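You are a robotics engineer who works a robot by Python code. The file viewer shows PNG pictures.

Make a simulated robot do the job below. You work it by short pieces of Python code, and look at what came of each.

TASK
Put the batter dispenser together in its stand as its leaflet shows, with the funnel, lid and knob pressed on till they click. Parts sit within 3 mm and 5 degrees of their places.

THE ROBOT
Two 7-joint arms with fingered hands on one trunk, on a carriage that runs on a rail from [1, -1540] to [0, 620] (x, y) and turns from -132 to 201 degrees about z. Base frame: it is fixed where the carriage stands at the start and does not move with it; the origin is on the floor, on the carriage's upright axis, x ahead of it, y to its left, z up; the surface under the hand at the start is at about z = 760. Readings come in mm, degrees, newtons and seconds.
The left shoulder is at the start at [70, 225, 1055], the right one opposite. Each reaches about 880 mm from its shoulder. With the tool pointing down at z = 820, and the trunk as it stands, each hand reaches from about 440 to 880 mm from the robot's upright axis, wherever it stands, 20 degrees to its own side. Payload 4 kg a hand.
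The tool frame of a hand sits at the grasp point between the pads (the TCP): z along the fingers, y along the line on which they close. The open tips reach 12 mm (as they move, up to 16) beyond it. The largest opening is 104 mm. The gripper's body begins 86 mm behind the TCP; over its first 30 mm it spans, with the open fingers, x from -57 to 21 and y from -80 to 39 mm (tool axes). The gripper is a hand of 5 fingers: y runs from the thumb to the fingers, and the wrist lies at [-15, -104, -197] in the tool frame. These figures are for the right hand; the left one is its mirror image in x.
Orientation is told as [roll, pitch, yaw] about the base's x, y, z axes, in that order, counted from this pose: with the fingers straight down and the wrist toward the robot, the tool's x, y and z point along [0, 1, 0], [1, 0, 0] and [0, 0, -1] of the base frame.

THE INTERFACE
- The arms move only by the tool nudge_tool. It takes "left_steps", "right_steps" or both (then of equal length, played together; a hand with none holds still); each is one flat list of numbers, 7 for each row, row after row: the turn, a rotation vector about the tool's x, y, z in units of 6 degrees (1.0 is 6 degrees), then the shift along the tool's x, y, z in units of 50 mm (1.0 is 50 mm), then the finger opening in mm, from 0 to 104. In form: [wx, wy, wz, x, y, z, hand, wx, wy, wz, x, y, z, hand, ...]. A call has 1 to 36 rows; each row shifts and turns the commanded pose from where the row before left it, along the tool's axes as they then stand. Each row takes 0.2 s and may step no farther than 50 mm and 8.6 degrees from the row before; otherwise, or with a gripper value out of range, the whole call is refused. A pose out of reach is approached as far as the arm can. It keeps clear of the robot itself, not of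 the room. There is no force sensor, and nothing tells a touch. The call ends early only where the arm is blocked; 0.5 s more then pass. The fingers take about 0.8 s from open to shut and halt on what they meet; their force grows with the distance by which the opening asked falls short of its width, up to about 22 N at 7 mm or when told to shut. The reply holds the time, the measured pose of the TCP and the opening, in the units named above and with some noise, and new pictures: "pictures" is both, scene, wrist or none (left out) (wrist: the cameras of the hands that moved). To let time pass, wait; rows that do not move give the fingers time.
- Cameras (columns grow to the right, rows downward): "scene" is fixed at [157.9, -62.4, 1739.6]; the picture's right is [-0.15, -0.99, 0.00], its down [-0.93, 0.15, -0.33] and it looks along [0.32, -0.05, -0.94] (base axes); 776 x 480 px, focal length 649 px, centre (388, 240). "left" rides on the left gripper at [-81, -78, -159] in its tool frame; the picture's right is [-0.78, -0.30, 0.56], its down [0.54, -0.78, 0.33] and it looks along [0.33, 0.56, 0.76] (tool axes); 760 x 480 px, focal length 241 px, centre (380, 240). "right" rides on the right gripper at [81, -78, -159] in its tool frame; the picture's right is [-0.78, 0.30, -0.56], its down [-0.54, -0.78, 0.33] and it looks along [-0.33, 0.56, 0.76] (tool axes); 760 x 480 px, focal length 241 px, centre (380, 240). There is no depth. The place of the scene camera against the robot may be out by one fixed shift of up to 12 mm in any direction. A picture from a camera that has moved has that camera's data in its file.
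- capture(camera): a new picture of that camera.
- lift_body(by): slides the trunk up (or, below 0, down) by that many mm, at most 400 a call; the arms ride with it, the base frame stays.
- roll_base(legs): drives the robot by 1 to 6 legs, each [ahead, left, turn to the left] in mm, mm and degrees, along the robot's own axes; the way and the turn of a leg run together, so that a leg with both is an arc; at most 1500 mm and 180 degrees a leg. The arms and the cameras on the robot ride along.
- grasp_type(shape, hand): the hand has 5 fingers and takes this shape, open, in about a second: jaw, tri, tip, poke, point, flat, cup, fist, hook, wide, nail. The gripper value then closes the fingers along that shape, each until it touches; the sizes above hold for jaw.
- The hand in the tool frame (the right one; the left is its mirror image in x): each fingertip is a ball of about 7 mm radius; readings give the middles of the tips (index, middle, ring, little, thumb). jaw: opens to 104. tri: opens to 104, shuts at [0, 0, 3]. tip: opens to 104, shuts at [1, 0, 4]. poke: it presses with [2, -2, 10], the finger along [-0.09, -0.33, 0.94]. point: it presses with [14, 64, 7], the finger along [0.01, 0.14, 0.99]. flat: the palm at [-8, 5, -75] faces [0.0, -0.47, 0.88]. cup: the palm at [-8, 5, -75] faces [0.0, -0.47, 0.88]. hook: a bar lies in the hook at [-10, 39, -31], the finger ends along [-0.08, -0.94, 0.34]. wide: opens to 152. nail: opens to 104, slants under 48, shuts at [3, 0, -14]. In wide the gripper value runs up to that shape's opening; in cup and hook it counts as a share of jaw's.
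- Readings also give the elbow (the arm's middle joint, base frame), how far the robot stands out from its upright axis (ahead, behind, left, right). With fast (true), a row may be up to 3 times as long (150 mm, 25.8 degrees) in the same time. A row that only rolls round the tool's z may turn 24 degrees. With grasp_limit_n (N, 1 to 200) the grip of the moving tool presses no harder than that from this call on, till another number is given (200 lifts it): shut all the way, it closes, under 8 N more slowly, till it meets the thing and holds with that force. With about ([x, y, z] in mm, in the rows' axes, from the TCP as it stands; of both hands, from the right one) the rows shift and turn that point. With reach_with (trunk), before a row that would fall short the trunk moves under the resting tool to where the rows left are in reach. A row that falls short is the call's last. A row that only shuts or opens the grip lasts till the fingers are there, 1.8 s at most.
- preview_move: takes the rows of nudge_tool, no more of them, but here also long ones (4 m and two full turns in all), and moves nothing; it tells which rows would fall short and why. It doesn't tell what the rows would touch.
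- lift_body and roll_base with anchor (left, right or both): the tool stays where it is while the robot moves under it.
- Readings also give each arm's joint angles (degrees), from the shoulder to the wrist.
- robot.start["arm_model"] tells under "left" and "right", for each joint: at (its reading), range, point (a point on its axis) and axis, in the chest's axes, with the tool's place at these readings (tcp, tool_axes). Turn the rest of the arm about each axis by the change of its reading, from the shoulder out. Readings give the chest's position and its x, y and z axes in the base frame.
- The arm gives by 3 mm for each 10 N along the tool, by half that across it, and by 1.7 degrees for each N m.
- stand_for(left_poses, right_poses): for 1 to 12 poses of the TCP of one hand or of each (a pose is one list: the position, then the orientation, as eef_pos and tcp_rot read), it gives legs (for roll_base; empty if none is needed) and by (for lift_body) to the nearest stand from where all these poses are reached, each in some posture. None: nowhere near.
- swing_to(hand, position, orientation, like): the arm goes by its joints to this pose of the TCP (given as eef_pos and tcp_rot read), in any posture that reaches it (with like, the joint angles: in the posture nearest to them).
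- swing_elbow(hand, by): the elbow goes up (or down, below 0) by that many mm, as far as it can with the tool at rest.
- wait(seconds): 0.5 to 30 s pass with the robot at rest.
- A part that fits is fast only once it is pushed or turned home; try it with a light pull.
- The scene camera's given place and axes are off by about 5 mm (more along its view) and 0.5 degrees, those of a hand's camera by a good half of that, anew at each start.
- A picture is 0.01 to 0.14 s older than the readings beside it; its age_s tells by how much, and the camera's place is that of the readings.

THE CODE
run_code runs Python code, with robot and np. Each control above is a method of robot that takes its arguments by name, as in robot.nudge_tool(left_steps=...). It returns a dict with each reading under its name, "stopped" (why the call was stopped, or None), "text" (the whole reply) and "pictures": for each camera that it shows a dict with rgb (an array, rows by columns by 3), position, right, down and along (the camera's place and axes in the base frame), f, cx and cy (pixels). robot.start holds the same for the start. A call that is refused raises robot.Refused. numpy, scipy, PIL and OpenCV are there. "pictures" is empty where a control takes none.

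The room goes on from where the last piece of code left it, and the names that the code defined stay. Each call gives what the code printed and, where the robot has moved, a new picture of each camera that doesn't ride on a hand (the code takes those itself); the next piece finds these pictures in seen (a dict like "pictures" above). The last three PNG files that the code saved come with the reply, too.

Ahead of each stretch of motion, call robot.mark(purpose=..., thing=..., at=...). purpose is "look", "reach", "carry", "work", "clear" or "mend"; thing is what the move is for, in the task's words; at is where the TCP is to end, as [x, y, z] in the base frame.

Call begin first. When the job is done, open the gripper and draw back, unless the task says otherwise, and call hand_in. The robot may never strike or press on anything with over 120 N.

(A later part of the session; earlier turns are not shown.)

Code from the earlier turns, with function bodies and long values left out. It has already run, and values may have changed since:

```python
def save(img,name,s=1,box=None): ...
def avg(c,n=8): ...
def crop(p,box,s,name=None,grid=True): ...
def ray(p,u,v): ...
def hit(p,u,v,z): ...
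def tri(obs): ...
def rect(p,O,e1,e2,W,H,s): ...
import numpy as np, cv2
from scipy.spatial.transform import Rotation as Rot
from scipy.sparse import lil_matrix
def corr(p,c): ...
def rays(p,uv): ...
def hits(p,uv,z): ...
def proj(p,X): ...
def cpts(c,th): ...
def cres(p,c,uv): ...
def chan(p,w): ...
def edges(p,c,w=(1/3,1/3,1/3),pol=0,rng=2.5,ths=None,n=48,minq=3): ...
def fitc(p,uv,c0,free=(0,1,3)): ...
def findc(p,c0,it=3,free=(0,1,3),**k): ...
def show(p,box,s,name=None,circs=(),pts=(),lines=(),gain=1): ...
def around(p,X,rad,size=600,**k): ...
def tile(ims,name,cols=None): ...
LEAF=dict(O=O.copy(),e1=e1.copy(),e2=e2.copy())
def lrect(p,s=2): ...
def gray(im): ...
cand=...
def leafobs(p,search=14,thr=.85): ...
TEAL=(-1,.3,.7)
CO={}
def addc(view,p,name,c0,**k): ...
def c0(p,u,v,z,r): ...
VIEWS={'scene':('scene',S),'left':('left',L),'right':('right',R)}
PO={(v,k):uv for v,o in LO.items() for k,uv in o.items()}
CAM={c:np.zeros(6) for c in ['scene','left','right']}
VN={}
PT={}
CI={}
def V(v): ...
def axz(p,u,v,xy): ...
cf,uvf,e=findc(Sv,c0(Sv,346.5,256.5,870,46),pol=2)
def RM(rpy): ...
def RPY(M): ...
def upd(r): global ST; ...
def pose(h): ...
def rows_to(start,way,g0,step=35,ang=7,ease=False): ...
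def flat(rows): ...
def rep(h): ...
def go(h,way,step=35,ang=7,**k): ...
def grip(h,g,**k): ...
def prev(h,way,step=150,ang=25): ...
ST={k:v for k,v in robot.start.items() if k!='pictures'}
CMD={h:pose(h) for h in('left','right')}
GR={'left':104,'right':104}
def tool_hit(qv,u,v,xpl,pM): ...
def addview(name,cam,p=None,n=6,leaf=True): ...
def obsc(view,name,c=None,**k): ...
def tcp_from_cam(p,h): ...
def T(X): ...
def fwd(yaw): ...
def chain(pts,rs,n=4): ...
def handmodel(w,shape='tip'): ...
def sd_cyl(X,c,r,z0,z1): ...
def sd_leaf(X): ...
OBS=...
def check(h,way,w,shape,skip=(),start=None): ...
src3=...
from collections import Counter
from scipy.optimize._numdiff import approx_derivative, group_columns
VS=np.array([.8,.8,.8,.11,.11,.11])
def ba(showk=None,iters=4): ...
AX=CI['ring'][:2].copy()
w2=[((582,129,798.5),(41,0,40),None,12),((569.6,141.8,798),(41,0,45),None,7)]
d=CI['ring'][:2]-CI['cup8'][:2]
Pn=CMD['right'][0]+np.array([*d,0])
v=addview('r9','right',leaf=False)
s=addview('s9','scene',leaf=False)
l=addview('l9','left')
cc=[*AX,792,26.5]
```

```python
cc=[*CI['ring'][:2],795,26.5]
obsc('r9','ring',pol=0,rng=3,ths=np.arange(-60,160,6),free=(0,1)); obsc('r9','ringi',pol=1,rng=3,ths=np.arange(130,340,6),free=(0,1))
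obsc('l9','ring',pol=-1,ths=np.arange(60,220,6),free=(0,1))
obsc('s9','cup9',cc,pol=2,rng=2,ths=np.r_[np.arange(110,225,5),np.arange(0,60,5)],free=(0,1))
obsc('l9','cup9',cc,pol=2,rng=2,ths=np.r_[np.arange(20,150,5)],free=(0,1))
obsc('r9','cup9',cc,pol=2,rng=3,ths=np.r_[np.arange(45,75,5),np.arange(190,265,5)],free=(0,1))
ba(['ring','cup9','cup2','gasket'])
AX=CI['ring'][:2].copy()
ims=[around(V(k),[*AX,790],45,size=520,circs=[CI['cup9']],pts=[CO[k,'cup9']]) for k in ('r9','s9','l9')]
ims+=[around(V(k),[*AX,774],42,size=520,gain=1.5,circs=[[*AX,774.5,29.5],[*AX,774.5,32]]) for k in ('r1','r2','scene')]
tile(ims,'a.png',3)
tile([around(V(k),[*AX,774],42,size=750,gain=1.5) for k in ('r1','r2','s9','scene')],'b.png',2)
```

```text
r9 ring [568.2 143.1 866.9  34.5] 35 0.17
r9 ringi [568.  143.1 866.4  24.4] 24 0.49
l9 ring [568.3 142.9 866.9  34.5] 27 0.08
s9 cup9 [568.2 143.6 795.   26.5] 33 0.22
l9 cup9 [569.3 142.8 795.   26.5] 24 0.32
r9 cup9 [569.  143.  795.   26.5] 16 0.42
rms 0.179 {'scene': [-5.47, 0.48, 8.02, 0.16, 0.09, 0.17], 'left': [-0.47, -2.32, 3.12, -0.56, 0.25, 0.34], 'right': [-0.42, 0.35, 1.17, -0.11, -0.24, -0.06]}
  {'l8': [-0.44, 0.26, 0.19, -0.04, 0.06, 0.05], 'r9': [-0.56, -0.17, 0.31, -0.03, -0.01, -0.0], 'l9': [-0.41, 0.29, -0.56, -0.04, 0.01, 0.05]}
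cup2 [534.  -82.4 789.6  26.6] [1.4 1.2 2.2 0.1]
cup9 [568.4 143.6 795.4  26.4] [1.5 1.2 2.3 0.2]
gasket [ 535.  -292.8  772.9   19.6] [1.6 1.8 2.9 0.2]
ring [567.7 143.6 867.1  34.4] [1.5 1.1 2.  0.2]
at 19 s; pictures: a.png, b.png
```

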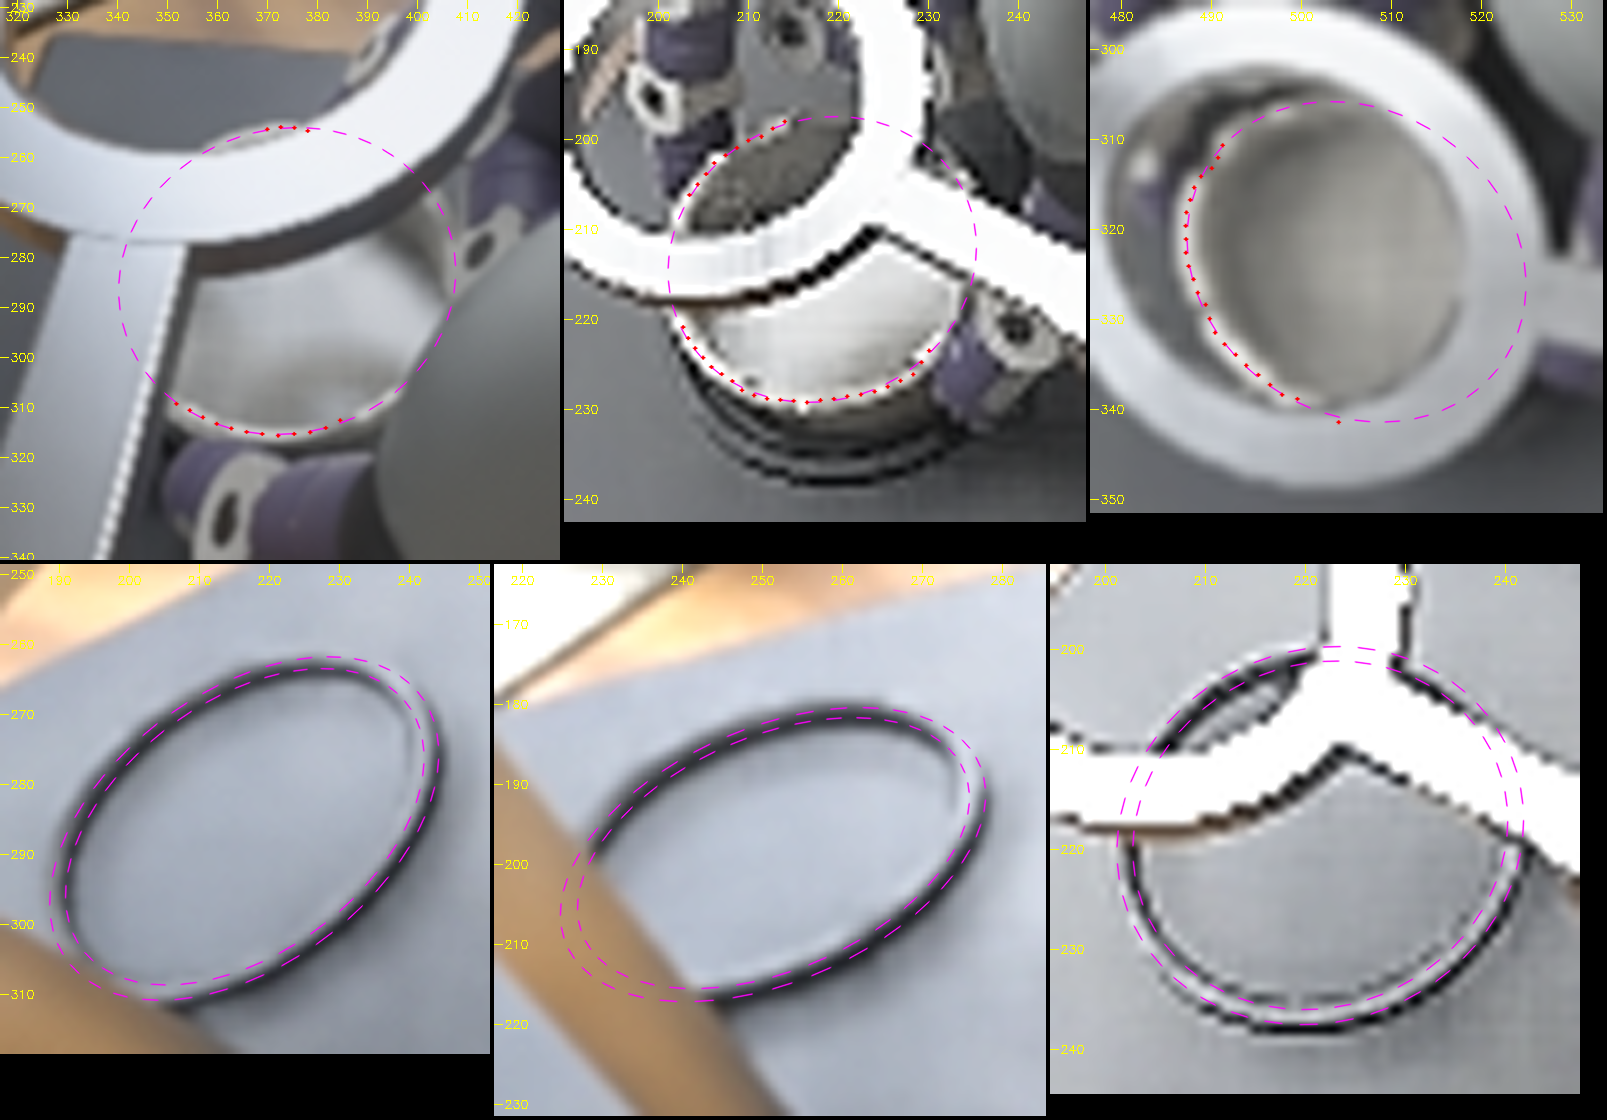

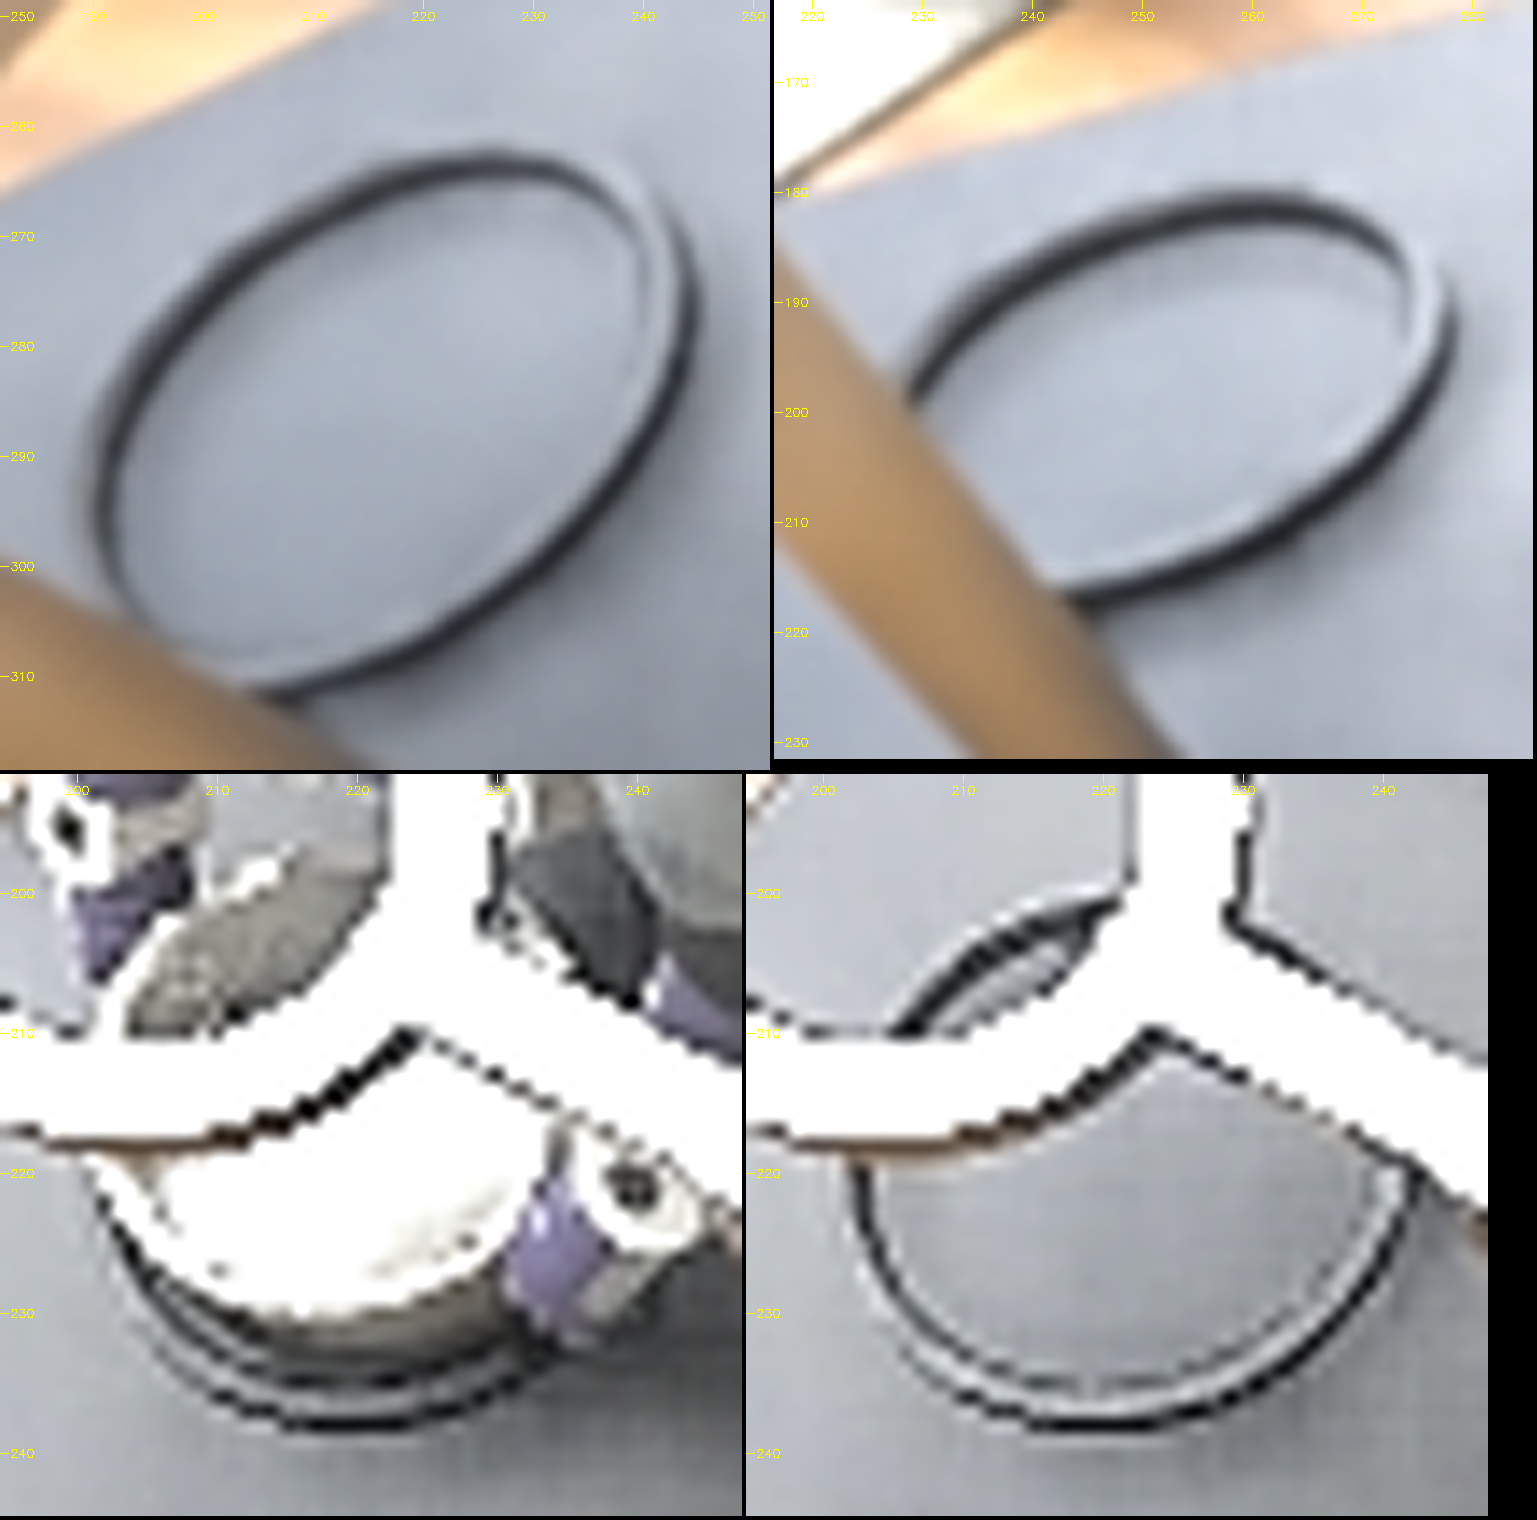

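```python
robot.mark(purpose='clear',thing='drip cup',at=[600,105,815])
Pn=CMD['right'][0].copy()
r=go('right',[(Pn+[0,0,2],(41,0,44.5),60),(Pn+[0,0,3],(41,0,44.5),68),(Pn+[0,0,3],(41,0,44.5),68)])
avg('right',2)
v=addview('r10','right',leaf=False); s=addview('s10','scene',leaf=False);l=addview('l10','left')
tile([around(x,[*AX,795],50,size=520,circs=[CI['cup9']]) for x in (v,s,l)],'a.png');print(ST['right_fingertips'])
```

```text
right t 20.4 pos [570.4 141.  791.6] rot [41.1, -0.1, 44.4] w 69.2 | meas-cmd [-0.8  1.2  0.1] [ 0.1 -0.  -0.1] stopped None
l10 leaf 20
[[-0.6, 41.4, 4.1], [-9.5, -2.2, -51.6], [-25.0, -6.6, -60.1], [-37.4, -7.0, -64.8], [1.4, -42.2, 2.9]]
at 20 s; pictures: scene, a.png
```

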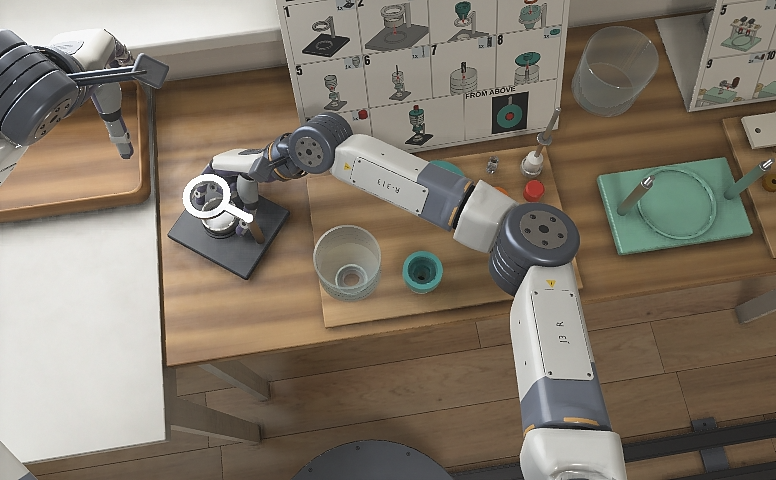

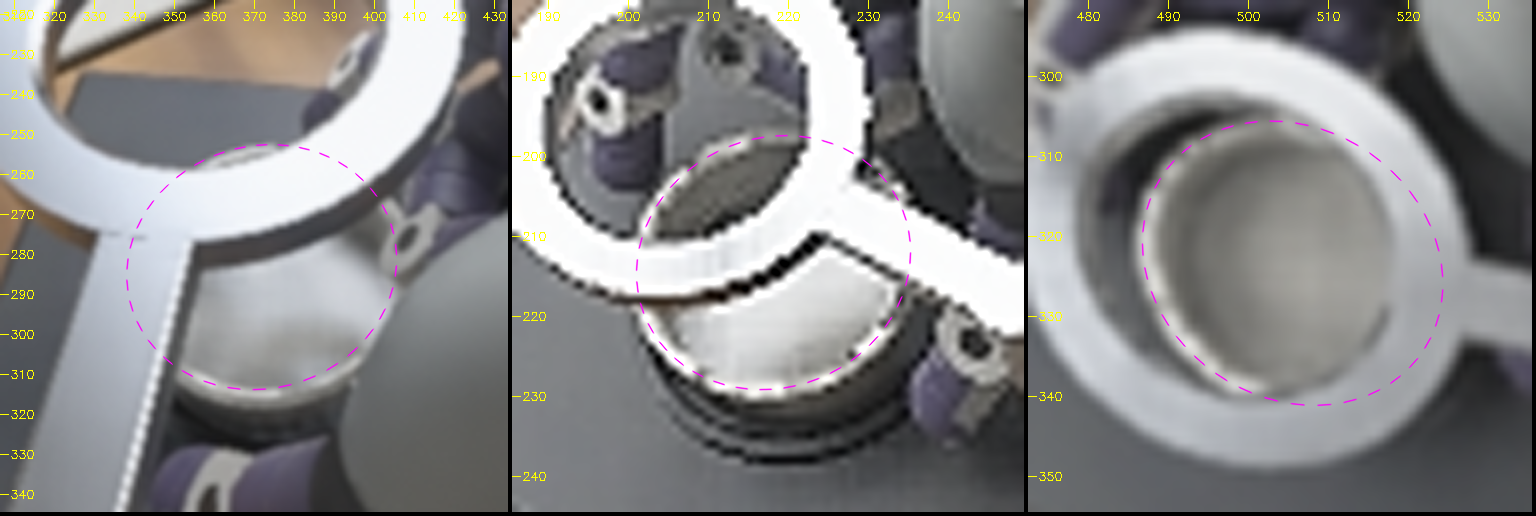

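```python
print(hit(V('scene'),200,76,760),hit(V('scene'),160,80,760))
# sill edge: line seen in scene and r1
def plane(p,a,b):
    n=np.cross(ray(p,*a),ray(p,*b)); n/=np.linalg.norm(n); return n,n@p['position']
n1,d1=plane(V('scene'),(170,43),(270,29)); n2,d2=plane(V('r1'),(100,64),(340,63.5))
print('sill',np.linalg.solve(np.array([n1,n2,[0,1,0]]),[d1,d2,200]))
Ct=np.array([[-0.78,-0.30,0.56],[0.54,-0.78,0.33],[0.33,0.56,0.76]]).T; u_,s_,vt=np.linalg.svd(Ct); Ct=u_@vt
def camof(h,p,M):
    C=Ct.copy(); o=np.array([-81,-78,-159.])
    if h=='right':
        C=np.diag([-1,1,1])@C@np.diag([-1,1,1]); o[0]=81
    W=M@C; return dict(position=p+M@o,right=W[:,0],down=W[:,1],along=W[:,2],f=240.7,cx=380,cy=240)
def leftpose(C,aim,px,ref):
    dt=Ct@np.array([(px[0]-380)/240.7,(px[1]-240)/240.7,1]); dt/=np.linalg.norm(dt)
    dw=np.array(aim,float)-C; dw/=np.linalg.norm(dw); M0=RM(ref); a=M0@dt
    ax=np.cross(a,dw); M=Rot.from_rotvec(ax/np.linalg.norm(ax)*np.arccos(a@dw)).as_matrix()@M0
    return np.array(C)-M@np.array([-81,-78,-159.]),M
for C,px,ref in [((535,340,1075),(530,170),(0,-20,-55)),((520,340,1075),(540,190),(0,-20,-55)),((520,340,1075),(560,200),(0,-30,-55))]:
    p,M=leftpose(np.array(C,float),(*AX,985),px,ref); cm=camof('left',p,M)
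    H=handmodel(104,'jaw');H[:,0]*=-1; X=p+H[:,:3]@M.T
    print(p.round(),RPY(M).round(),'clear',(np.linalg.norm(X[:,:2]-AX,axis=1)-H[:,3]).min().round(),'xmax',(X[:,0]+H[:,3]).max().round(),'zmin',X[:,2].min().round())
    print(proj(cm,np.array([[*AX,z] for z in(790,870,1000,1060,1100)]+[[AX[0]-50,AX[1],1000],[AX[0]+50,AX[1],1000]])).round().tolist())
    prev('left',[(p,M,None)]);
```

```text
[845.42274751 163.88815853 760.        ] [848.26197879 232.90151709 760.        ]
sill [790.71381188 200.         927.14934465]
[668. 242. 972.] [ -9. -32. -56.] clear 132.0 xmax 741.0 zmin 938.0
[[582.0, 329.0], [565.0, 277.0], [524.0, 152.0], [496.0, 66.0], [472.0, -8.0], [621.0, 118.0], [459.0, 175.0]]
every row is in reach
left fingertips at the last pose, as now bent (base frame): [[690.0, 196.0, 1000.0], [706.0, 203.0, 998.0], [720.0, 213.0, 999.0], [729.0, 232.0, 1012.0], [640.0, 282.0, 939.0]]
[664. 244. 986.] [ -9. -37. -52.] clear 132.0 xmax 736.0 zmin 948.0
[[602.0, 356.0], [581.0, 299.0], [533.0, 173.0], [504.0, 92.0], [479.0, 27.0], [630.0, 142.0], [470.0, 193.0]]
every row is in reach
left fingertips at the last pose, as now bent (base frame): [[688.0, 202.0, 1019.0], [703.0, 210.0, 1016.0], [717.0, 221.0, 1018.0], [723.0, 241.0, 1030.0], [636.0, 280.0, 949.0]]
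[ 672.  244. 1000.] [ -6. -41. -53.] clear 136.0 xmax 741.0 zmin 959.0
[[639.0, 378.0], [611.0, 315.0], [552.0, 182.0], [517.0, 104.0], [491.0, 43.0], [657.0, 148.0], [486.0, 204.0]]
every row is in reach
left fingertips at the last pose, as now bent (base frame): [[694.0, 203.0, 1036.0], [709.0, 211.0, 1034.0], [722.0, 222.0, 1037.0], [728.0, 243.0, 1048.0], [645.0, 278.0, 960.0]]
at 20 s; pictures: scene
```

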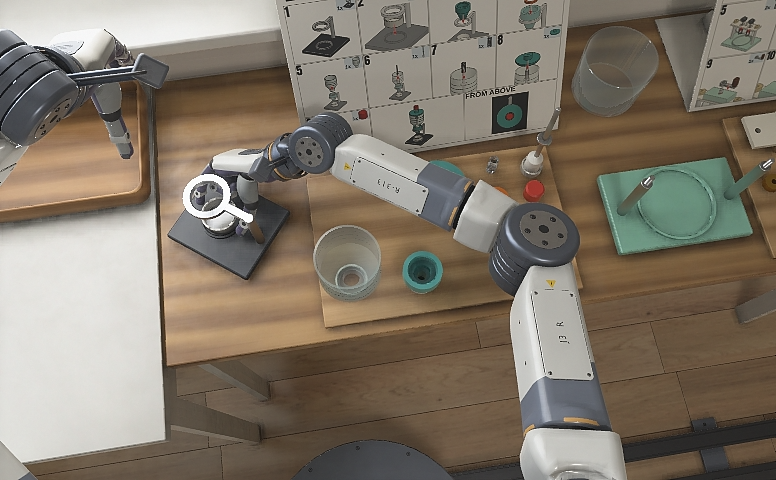

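```python
def go2(wl,wr,**k):
    rl,el,gl=rows_to(CMD['left'],wl,GR['left'],35,7); rr,er,gr=rows_to(CMD['right'],wr,GR['right'],35,7)
    n=max(len(rl),len(rr)); rl+=[[0]*6+[gl]]*(n-len(rl)); rr+=[[0]*6+[gr]]*(n-len(rr))
    r=upd(robot.nudge_tool(left_steps=flat(rl),right_steps=flat(rr),**k)); CMD['left']=el;CMD['right']=er;GR['left']=gl;GR['right']=gr; rep('left');rep('right')
    if r['stopped']: print(r['text'])
    return r
OBS['cup']=lambda X:sd_cyl(X,AX,28,770,796)
nz=CI['noz'].copy(); print(nz)
wr=[((583,128,795),(41,0,42),68,9),((602,108,806),(41,0,32),68,15),((603,70,845),(38,0,22),70,28),((570,-20,905),(24,0,18),74),((495,-125,920),(9,0,20),78),((nz[0]+4,nz[1]-3,868),(0,0,22),82,30)]
check('right',wr,72,'tip')
wl=[((668,246,997),(-7,-40,-53),104,12)]
check('left',wl,104,'jaw')
prev('right',wr); prev('left',wl);
print(len(rows_to(CMD['right'],wr,68)[0]),len(rows_to(CMD['left'],wl,68)[0]))
```

```text
[ 420.69576795 -149.73878654  824.65064609   29.09841512]
[583 128 795] {'post': (5, (0, -50, -19)), 'ring': (10, (7, 26, -80)), 'arm': (23, (0, -43, -56)), 'table': (10, (0, 43, 4)), 'cup': (4, (-11, 2, -30))}
[602 108 806] {'leaflet': (25, (-39, 5, -92)), 'post': (13, (0, -48, -12)), 'ring': (24, (0, -30, -75)), 'table': (13, (0, 43, 4)), 'cup': (11, (0, -43, 3))}
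[603  70 845] {'leaflet': (18, (-47, 24, -84)), 'post': (25, (0, -43, 3)), 'table': (24, (0, 43, 4)), 'cup': (22, (0, -43, 3))}
[570 -20 905] {'leaflet': (26, (-43, 26, -80))}
[ 495 -125  920] {'funnel': (20, (0, -43, 3))}
[ 425. -153.  868.] {}
[668 246 997] {}
every row is in reach
right fingertips at the last pose, as now bent (base frame): [[462.0, -136.0, 864.0], [424.0, -161.0, 919.0], [427.0, -177.0, 928.0], [431.0, -188.0, 933.0], [383.0, -167.0, 865.0]]
every row is in reach
left fingertips at the last pose, as now bent (base frame): [[690.0, 205.0, 1033.0], [705.0, 213.0, 1031.0], [719.0, 224.0, 1033.0], [725.0, 244.0, 1044.0], [641.0, 280.0, 958.0]]
18 11
at 20 s; pictures: scene
```

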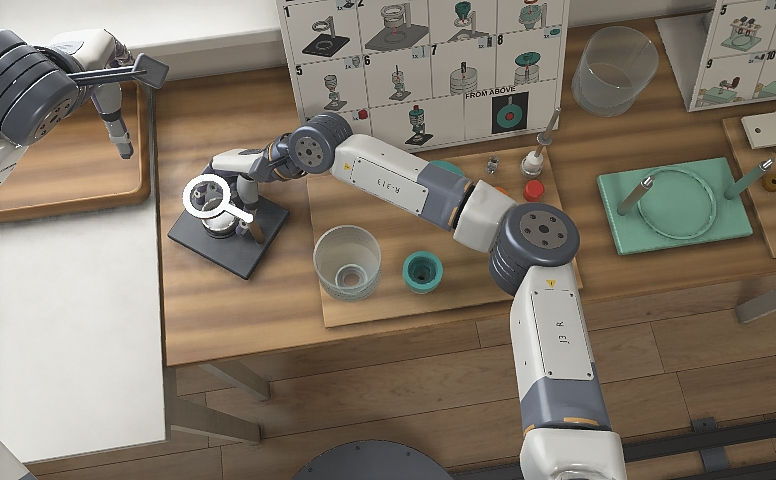

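```python
r=go('right',wr[:2])
robot.mark(purpose='reach',thing='nozzle',at=[421,-150,820])
r=go2(wl,wr[2:]); print(ST['right_elbow'],ST['left_elbow'],ST['right_joint angles'])
avg('right',3)
v=addview('r11','right'); s=addview('s11','scene',leaf=False);l=addview('l11','left')
cs=[CI[k] for k in ('ring','noz','cup9','lid','gasket')]
show(v,(0,0,760,480),2,'a.png',circs=cs);show(l,(0,0,760,480),2,'b.png',circs=cs);
```

```text
right t 21.7 pos [601.6 110.  806.2] rot [41.1, -0.2, 32.2] w 69.4 | meas-cmd [-0.4  2.   0.2] [ 0.2 -0.1  0.2] stopped None
left t 24.9 pos [667.9 244.9 998.2] rot [-7.0, -40.0, -53.1] w 103.9 | meas-cmd [-0.1 -1.1  1.2] [-0.  -0.  -0.1] stopped None
right t 24.9 pos [ 422.7 -150.6  868.9] rot [0.3, -0.1, 21.8] w 82.7 | meas-cmd [-2.   2.1  0.9] [ 0.3  0.  -0.2] stopped None
[246.4, -512.1, 1076.8] [279.2, 482.0, 972.2] [97.5, 61.7, -95.9, 140.2, -119.6, 68.4, -116.5]
r11 leaf 34
l11 leaf 35
at 25 s; pictures: scene, a.png, b.png
```

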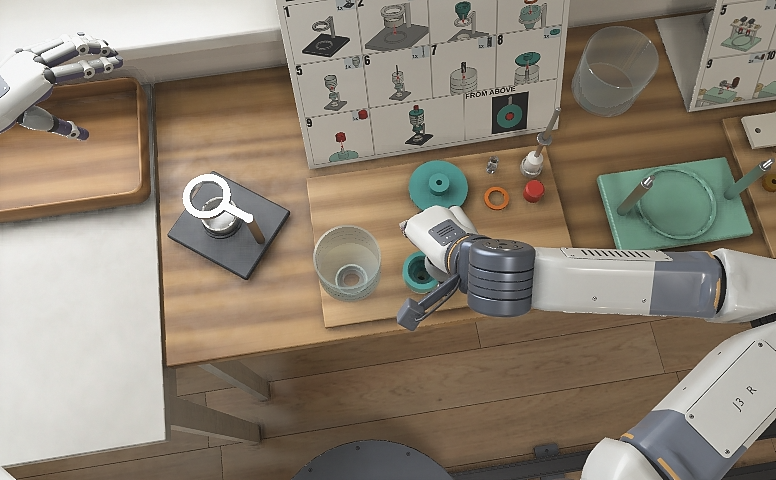

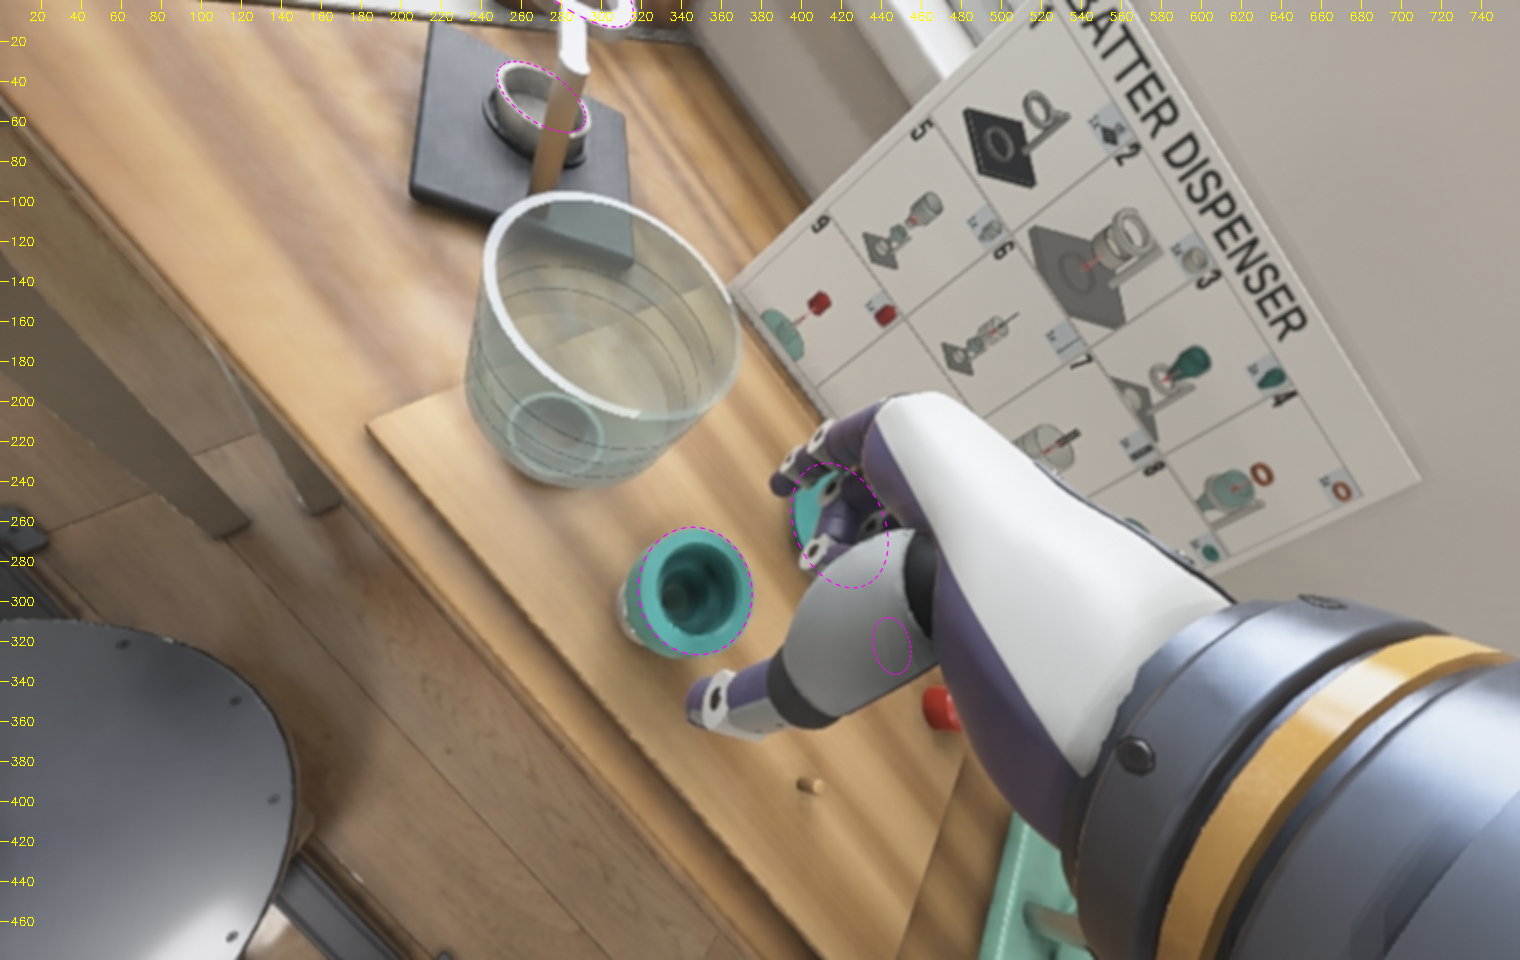

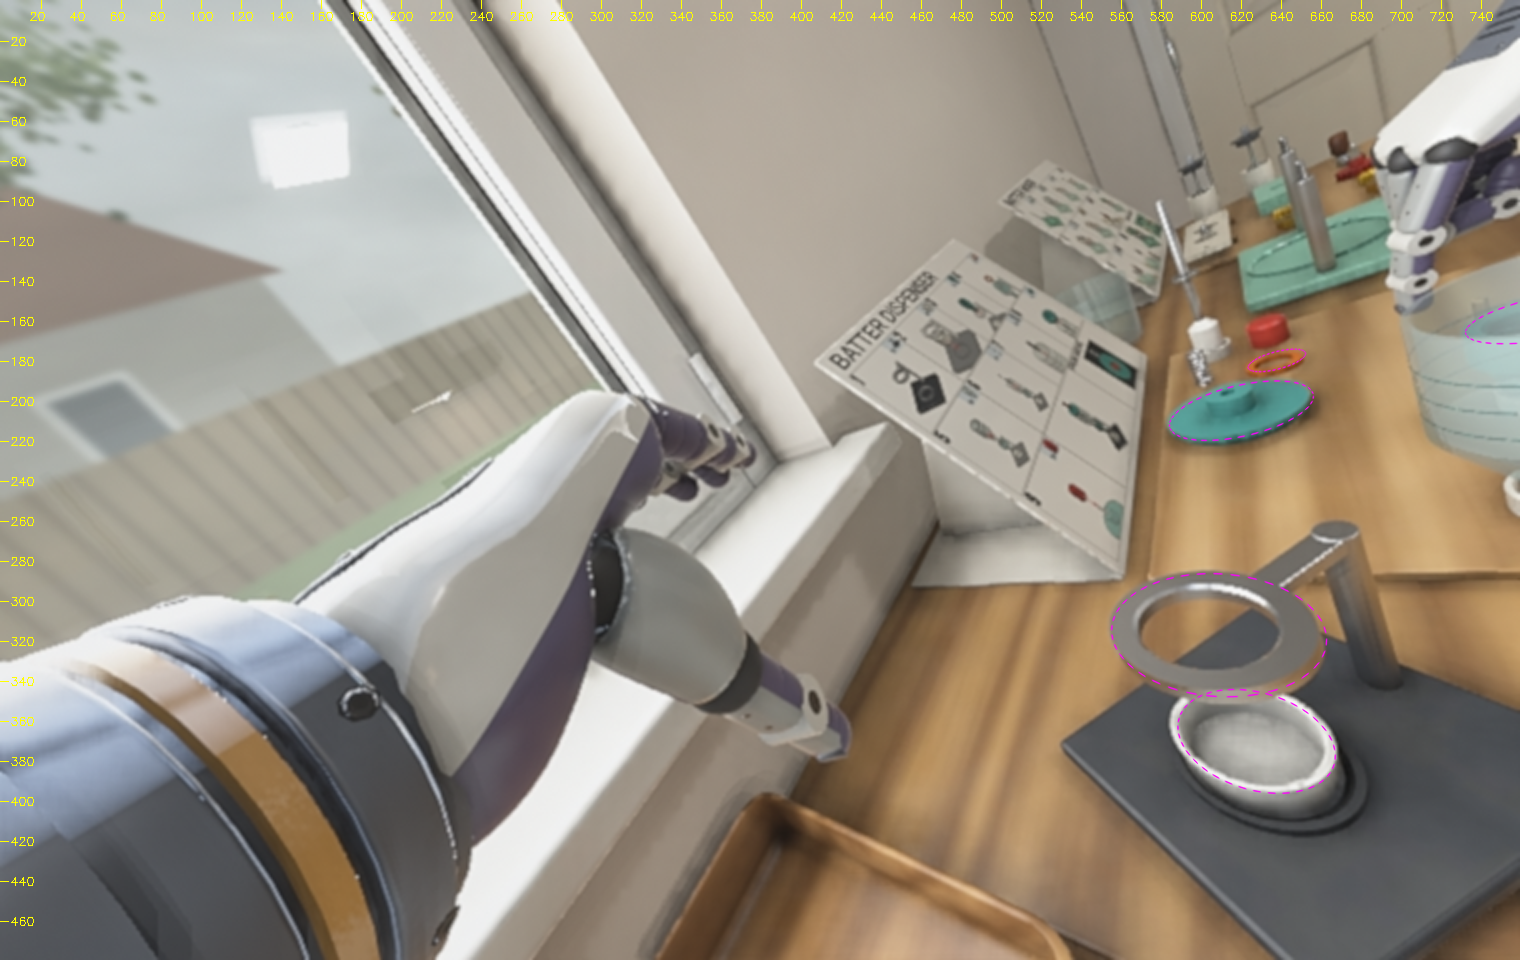

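```python
obsc('l11','ring',pol=0,rng=3,ths=np.arange(-130,50,6),free=(0,1)); obsc('l11','ringi',pol=0,rng=2.5,ths=np.arange(30,190,6),free=(0,1))
obsc('l11','cup9',pol=2,rng=3.5,ths=np.arange(-10,230,6),free=(0,1)); CO['s10','cup9']=edges(V('s10'),CI['cup9'],pol=2,rng=1.5,ths=np.r_[np.arange(110,245,5),np.arange(0,60,5)])
obsc('l11','lid',w=TEAL,pol=-1,rng=3,free=(0,1),ths=np.arange(150,400,8)); 
obsc('r11','noz',w=TEAL,pol=-1,rng=3,ths=np.arange(-130,60,6),free=(0,1))
CI['fun']=fitc(V('scene'),uvf,[434,-44,894,44.7])[0]
obsc('r11','fun',pol=2,rng=4,free=(0,1),ths=np.arange(20,260,6)); obsc('r3','fun',pol=2,rng=5,free=(0,1),ths=np.arange(20,130,5))
PO['l11','post']=np.array([666.5,265]); PO['l11','lidhole']=np.array([613,196]); PO['r11','peg']=np.array([407.5,392.5])
ba(['ring','ringi','cup9','cup2','noz','fun','lid','gasket','post','lidhole','peg'])
AX=CI['ring'][:2].copy(); nz=CI['noz']
tile([around(V('l11'),[*AX,820],75,size=800,circs=[CI['ring'],CI['ringi'],CI['cup9'],[*AX,776,32],[*AX,772,32]]),around(V('r11'),nz,45,size=750,circs=[nz,nz-[0,0,20,0],nz-[0,0,0,8]],gain=1.4)],'a.png')
show(V('r11'),(220,80,390,260),5,'b.png',circs=[CI['fun']]);
show(V('l11'),(560,90,680,230),8,'c.png');
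```

```text
l11 ring [568.8 141.5 867.1  34.4] 24 0.2
l11 ringi [569.7 140.9 866.6  24.4] 18 0.29
l11 cup9 [568.6 142.  795.4  26.4] 28 0.46
l11 lid [ 567.4 -207.2  777.7   47.5] 28 0.35
r11 noz [ 420.7 -150.5  824.7   29.1] 32 0.09
r11 fun [435.4 -45.5 894.   44.5] 38 0.35
r3 fun [435.9 -47.1 894.   44.5] 19 0.42
rms 0.201 {'scene': [-5.15, 1.62, 9.04, 0.22, 0.06, 0.22], 'left': [0.05, -1.13, 2.17, -0.36, 0.21, 0.34], 'right': [-1.22, 0.15, 0.28, -0.09, -0.15, -0.05]}
  {'l10': [0.02, 0.08, 0.21, 0.02, -0.09, 0.03], 'r11': [-0.2, 0.27, 0.96, 0.18, 0.03, -0.04], 'l11': [0.34, 0.21, 0.1, 0.06, 0.08, -0.03]}
cup2 [533.3 -82.2 791.   26.5] [0.8 0.8 1.  0.1]
cup9 [567.5 143.3 797.   26.4] [0.8 0.7 1.  0.1]
fun [435.1 -44.8 894.   44.5] [0.8 0.7 0.9 0.1]
gasket [ 534.5 -292.1  773.9   19.5] [1.  1.1 1.8 0.1]
lid [ 565.  -202.4  780.    47.3] [0.9 1.  1.1 0.1]
noz [ 420.3 -149.3  825.7   29. ] [0.8 0.9 1.  0.1]
ring [567.2 143.2 868.3  34.3] [0.8 0.7 0.9 0.1]
ringi [567.1 143.1 868.4  24.3] [0.8 0.7 0.9 0.1]
lidhole [ 565.4 -201.6  798.5] [1.  1.  1.4]
peg [ 420.1 -282.8  784.2] [1.  1.1 1.5]
post [523.   86.2 868.9] [0.8 0.7 1. ]
at 25 s; pictures: a.png, b.png, c.png
```

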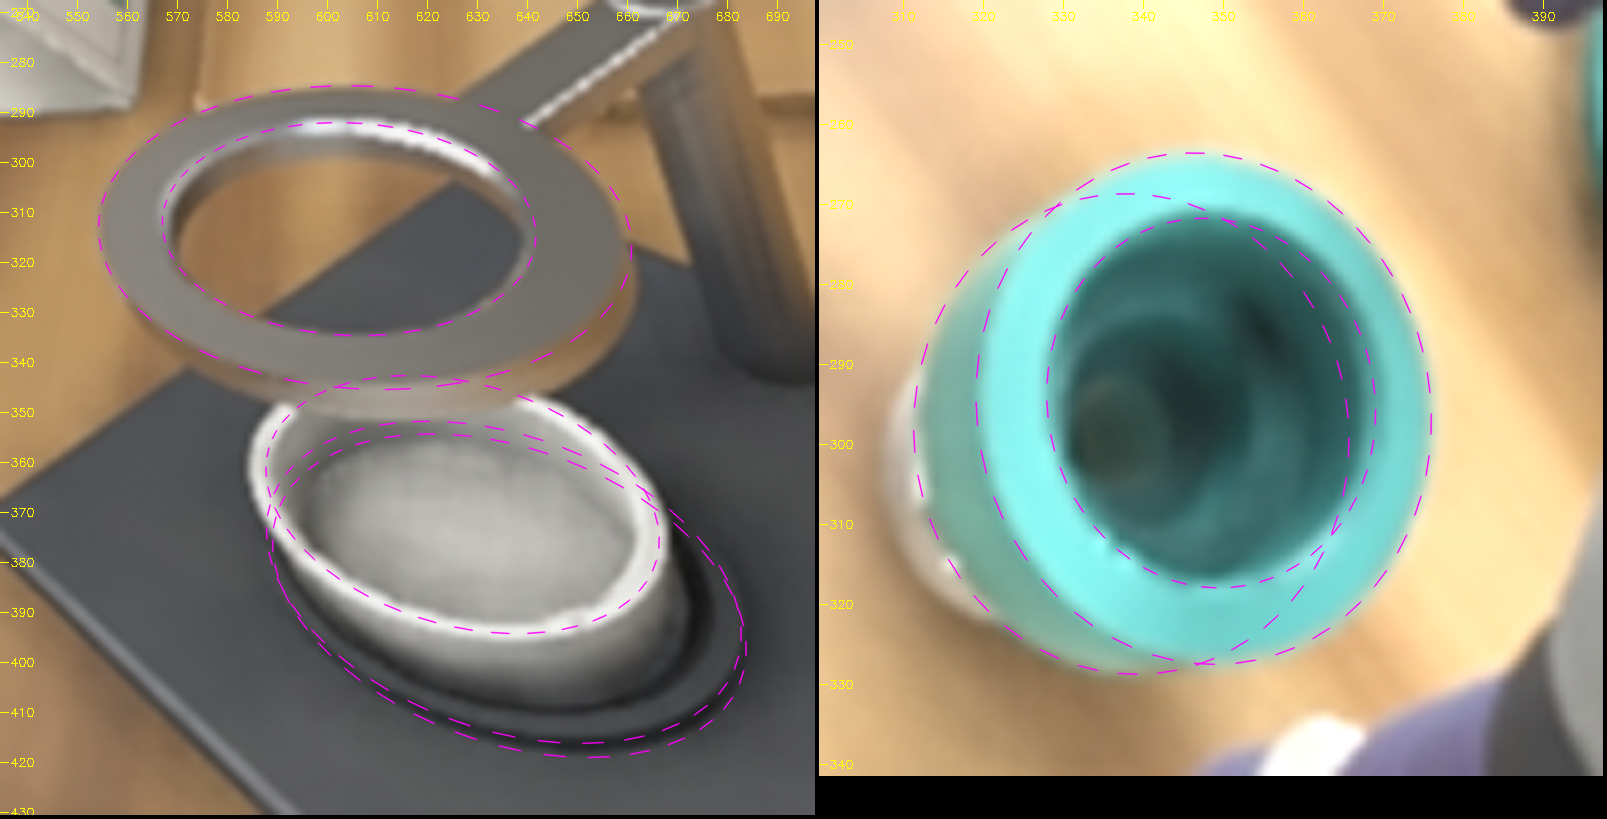

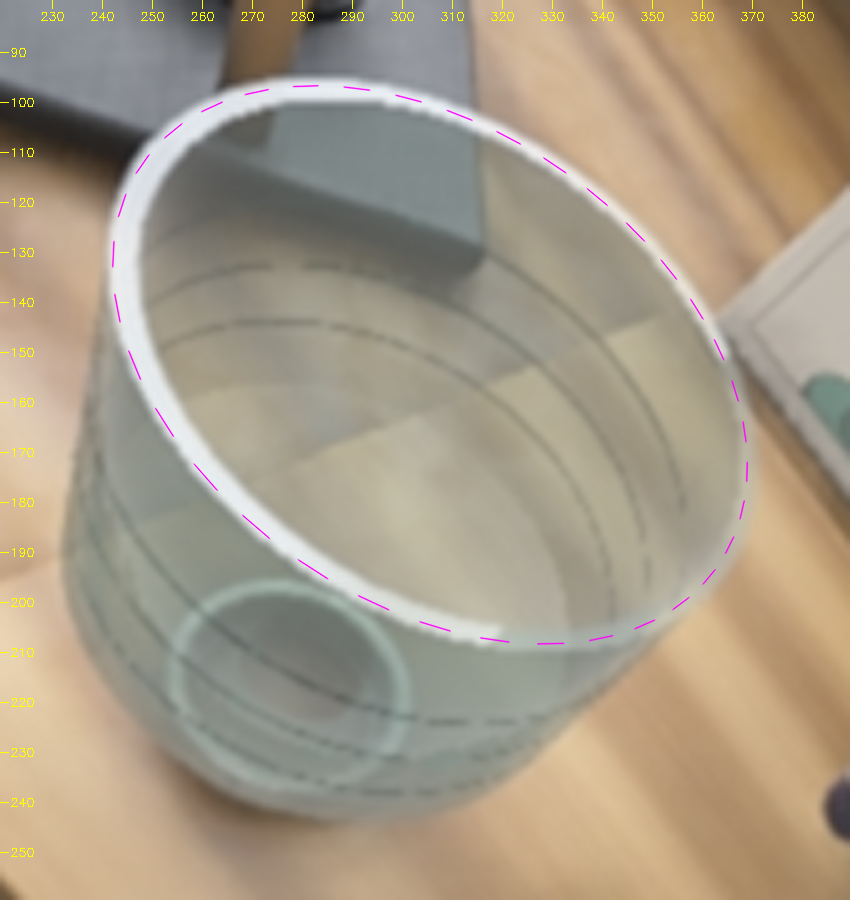

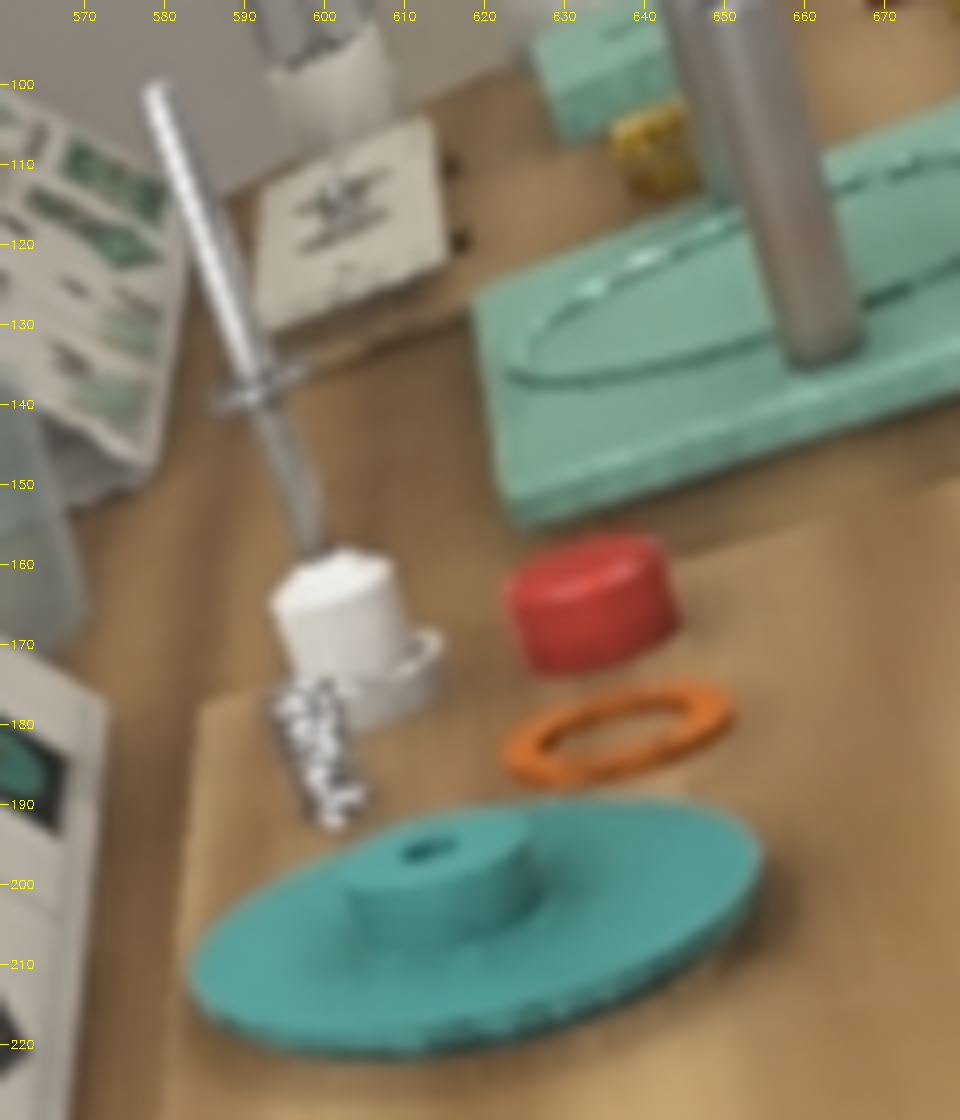

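```python
G=np.array([nz[0]+1,nz[1],821.5])
r=go('right',[(G+[0,0,16],(0,0,22),78,16),(G,(0,0,22),78,8)])
avg('right',2)
v=addview('r12','right'); s=addview('s12','scene',leaf=False)
obsc('r12','noz',w=TEAL,pol=-1,rng=3,ths=np.arange(-100,60,6),free=(0,1))
tile([around(x,nz,60,size=620,circs=[nz]) for x in (v,s)],'a.png');print(ST['right_fingertips'],ST['right_joint angles'])
```

```text
right t 26.1 pos [ 419.1 -147.6  821.1] rot [0.1, -0.3, 21.8] w 76.6 | meas-cmd [-2.2  1.7 -0.4] [ 0.2 -0.2 -0.2] stopped None
r12 leaf 33
r12 noz [ 418.3 -149.7  825.7   29. ] 12 0.13
[[0.3, 45.9, 4.6], [-8.9, -3.8, -46.3], [-25.0, -8.0, -54.2], [-35.9, -8.3, -61.8], [0.2, -47.8, 2.5]] [90.5, 60.6, -99.4, 140.4, -130.9, 66.5, -112.7]
at 26 s; pictures: scene, a.png
```

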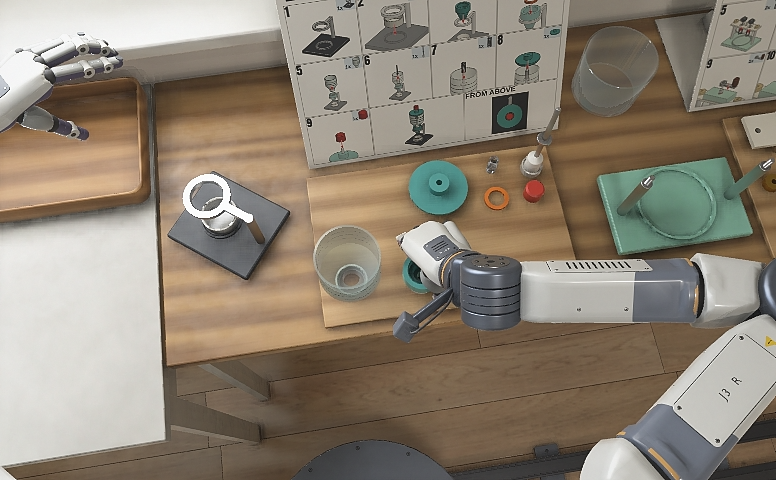

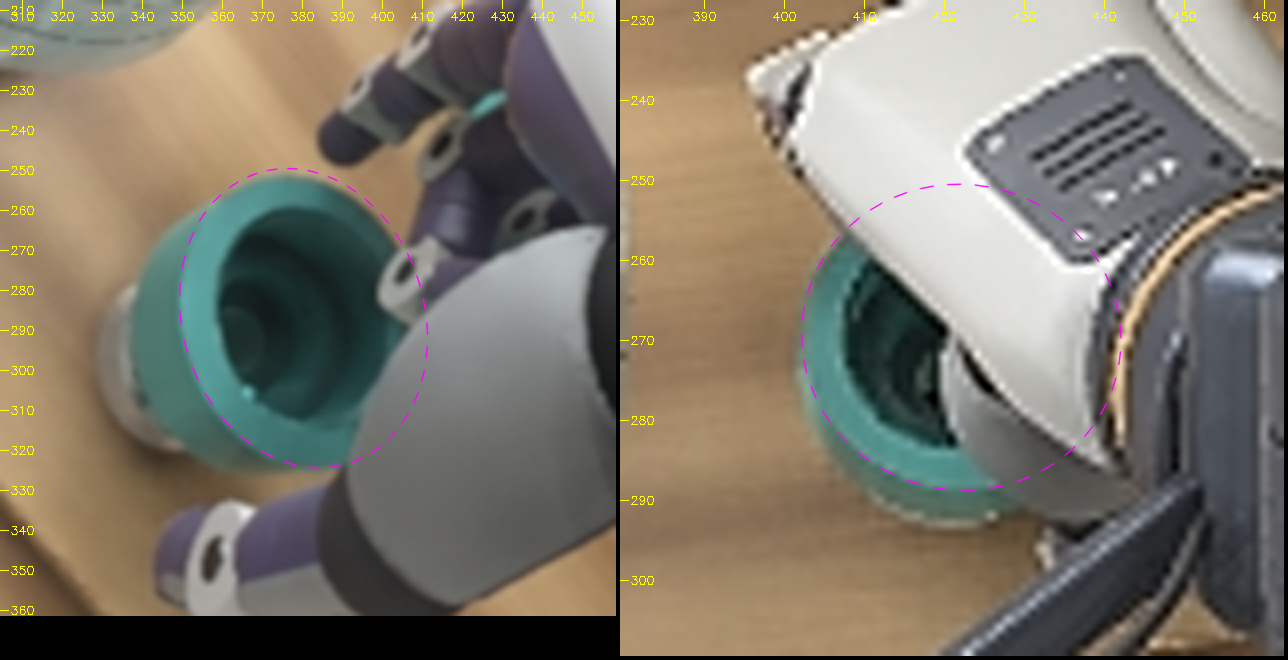

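```python
G=CMD['right'][0]+[1,-1.7,0]
r=go('right',[(G,(0,0,22),72)])
r=grip('right',40,grasp_limit_n=14)
robot.mark(purpose='carry',thing='nozzle',at=[567,143,884])
r=go('right',[(G+[0,0,10],(0,0,22),None,5),(G+[0,0,50],(0,0,22),None,14)])
v=addview('r13','right'); l=addview('l13','left')
X=pose('right')[0]
tile([around(v,X,60,size=620),show(l,(660,90,760,230),5)],'a.png');print(ST['right_fingertips'],ST['right_joint angles'])
```

```text
right t 26.7 pos [ 421.9 -149.9  822.3] rot [0.1, -0.3, 21.8] w 70.4 | meas-cmd [-0.4  1.1  0.8] [ 0.2 -0.2 -0.2] stopped None
right t 28.1 pos [ 422.  -149.9  822.2] rot [0.1, -0.3, 21.8] w 50.0 | meas-cmd [-0.3  1.1  0.7] [ 0.2 -0.2 -0.2] stopped None
[[1.1, 31.4, 3.8], [-9.2, -3.7, -52.9], [-24.9, -6.6, -60.8], [-35.9, -7.9, -67.7], [-0.1, -34.3, 2.8]]
right t 29.5 pos [ 421.9 -149.6  872.6] rot [0.0, -0.4, 21.8] w 49.6 | meas-cmd [-0.4  1.4  1.1] [ 0.1 -0.4 -0.2] stopped None
r13 leaf 34
l13 leaf 34
[[-0.2, 30.6, 3.6], [-9.4, -2.9, -59.4], [-24.8, -3.6, -65.9], [-36.9, -5.3, -69.9], [-0.1, -34.3, 2.8]] [99.0, 61.3, -96.3, 140.7, -119.0, 68.9, -115.8]
at 30 s; pictures: scene, a.png
```

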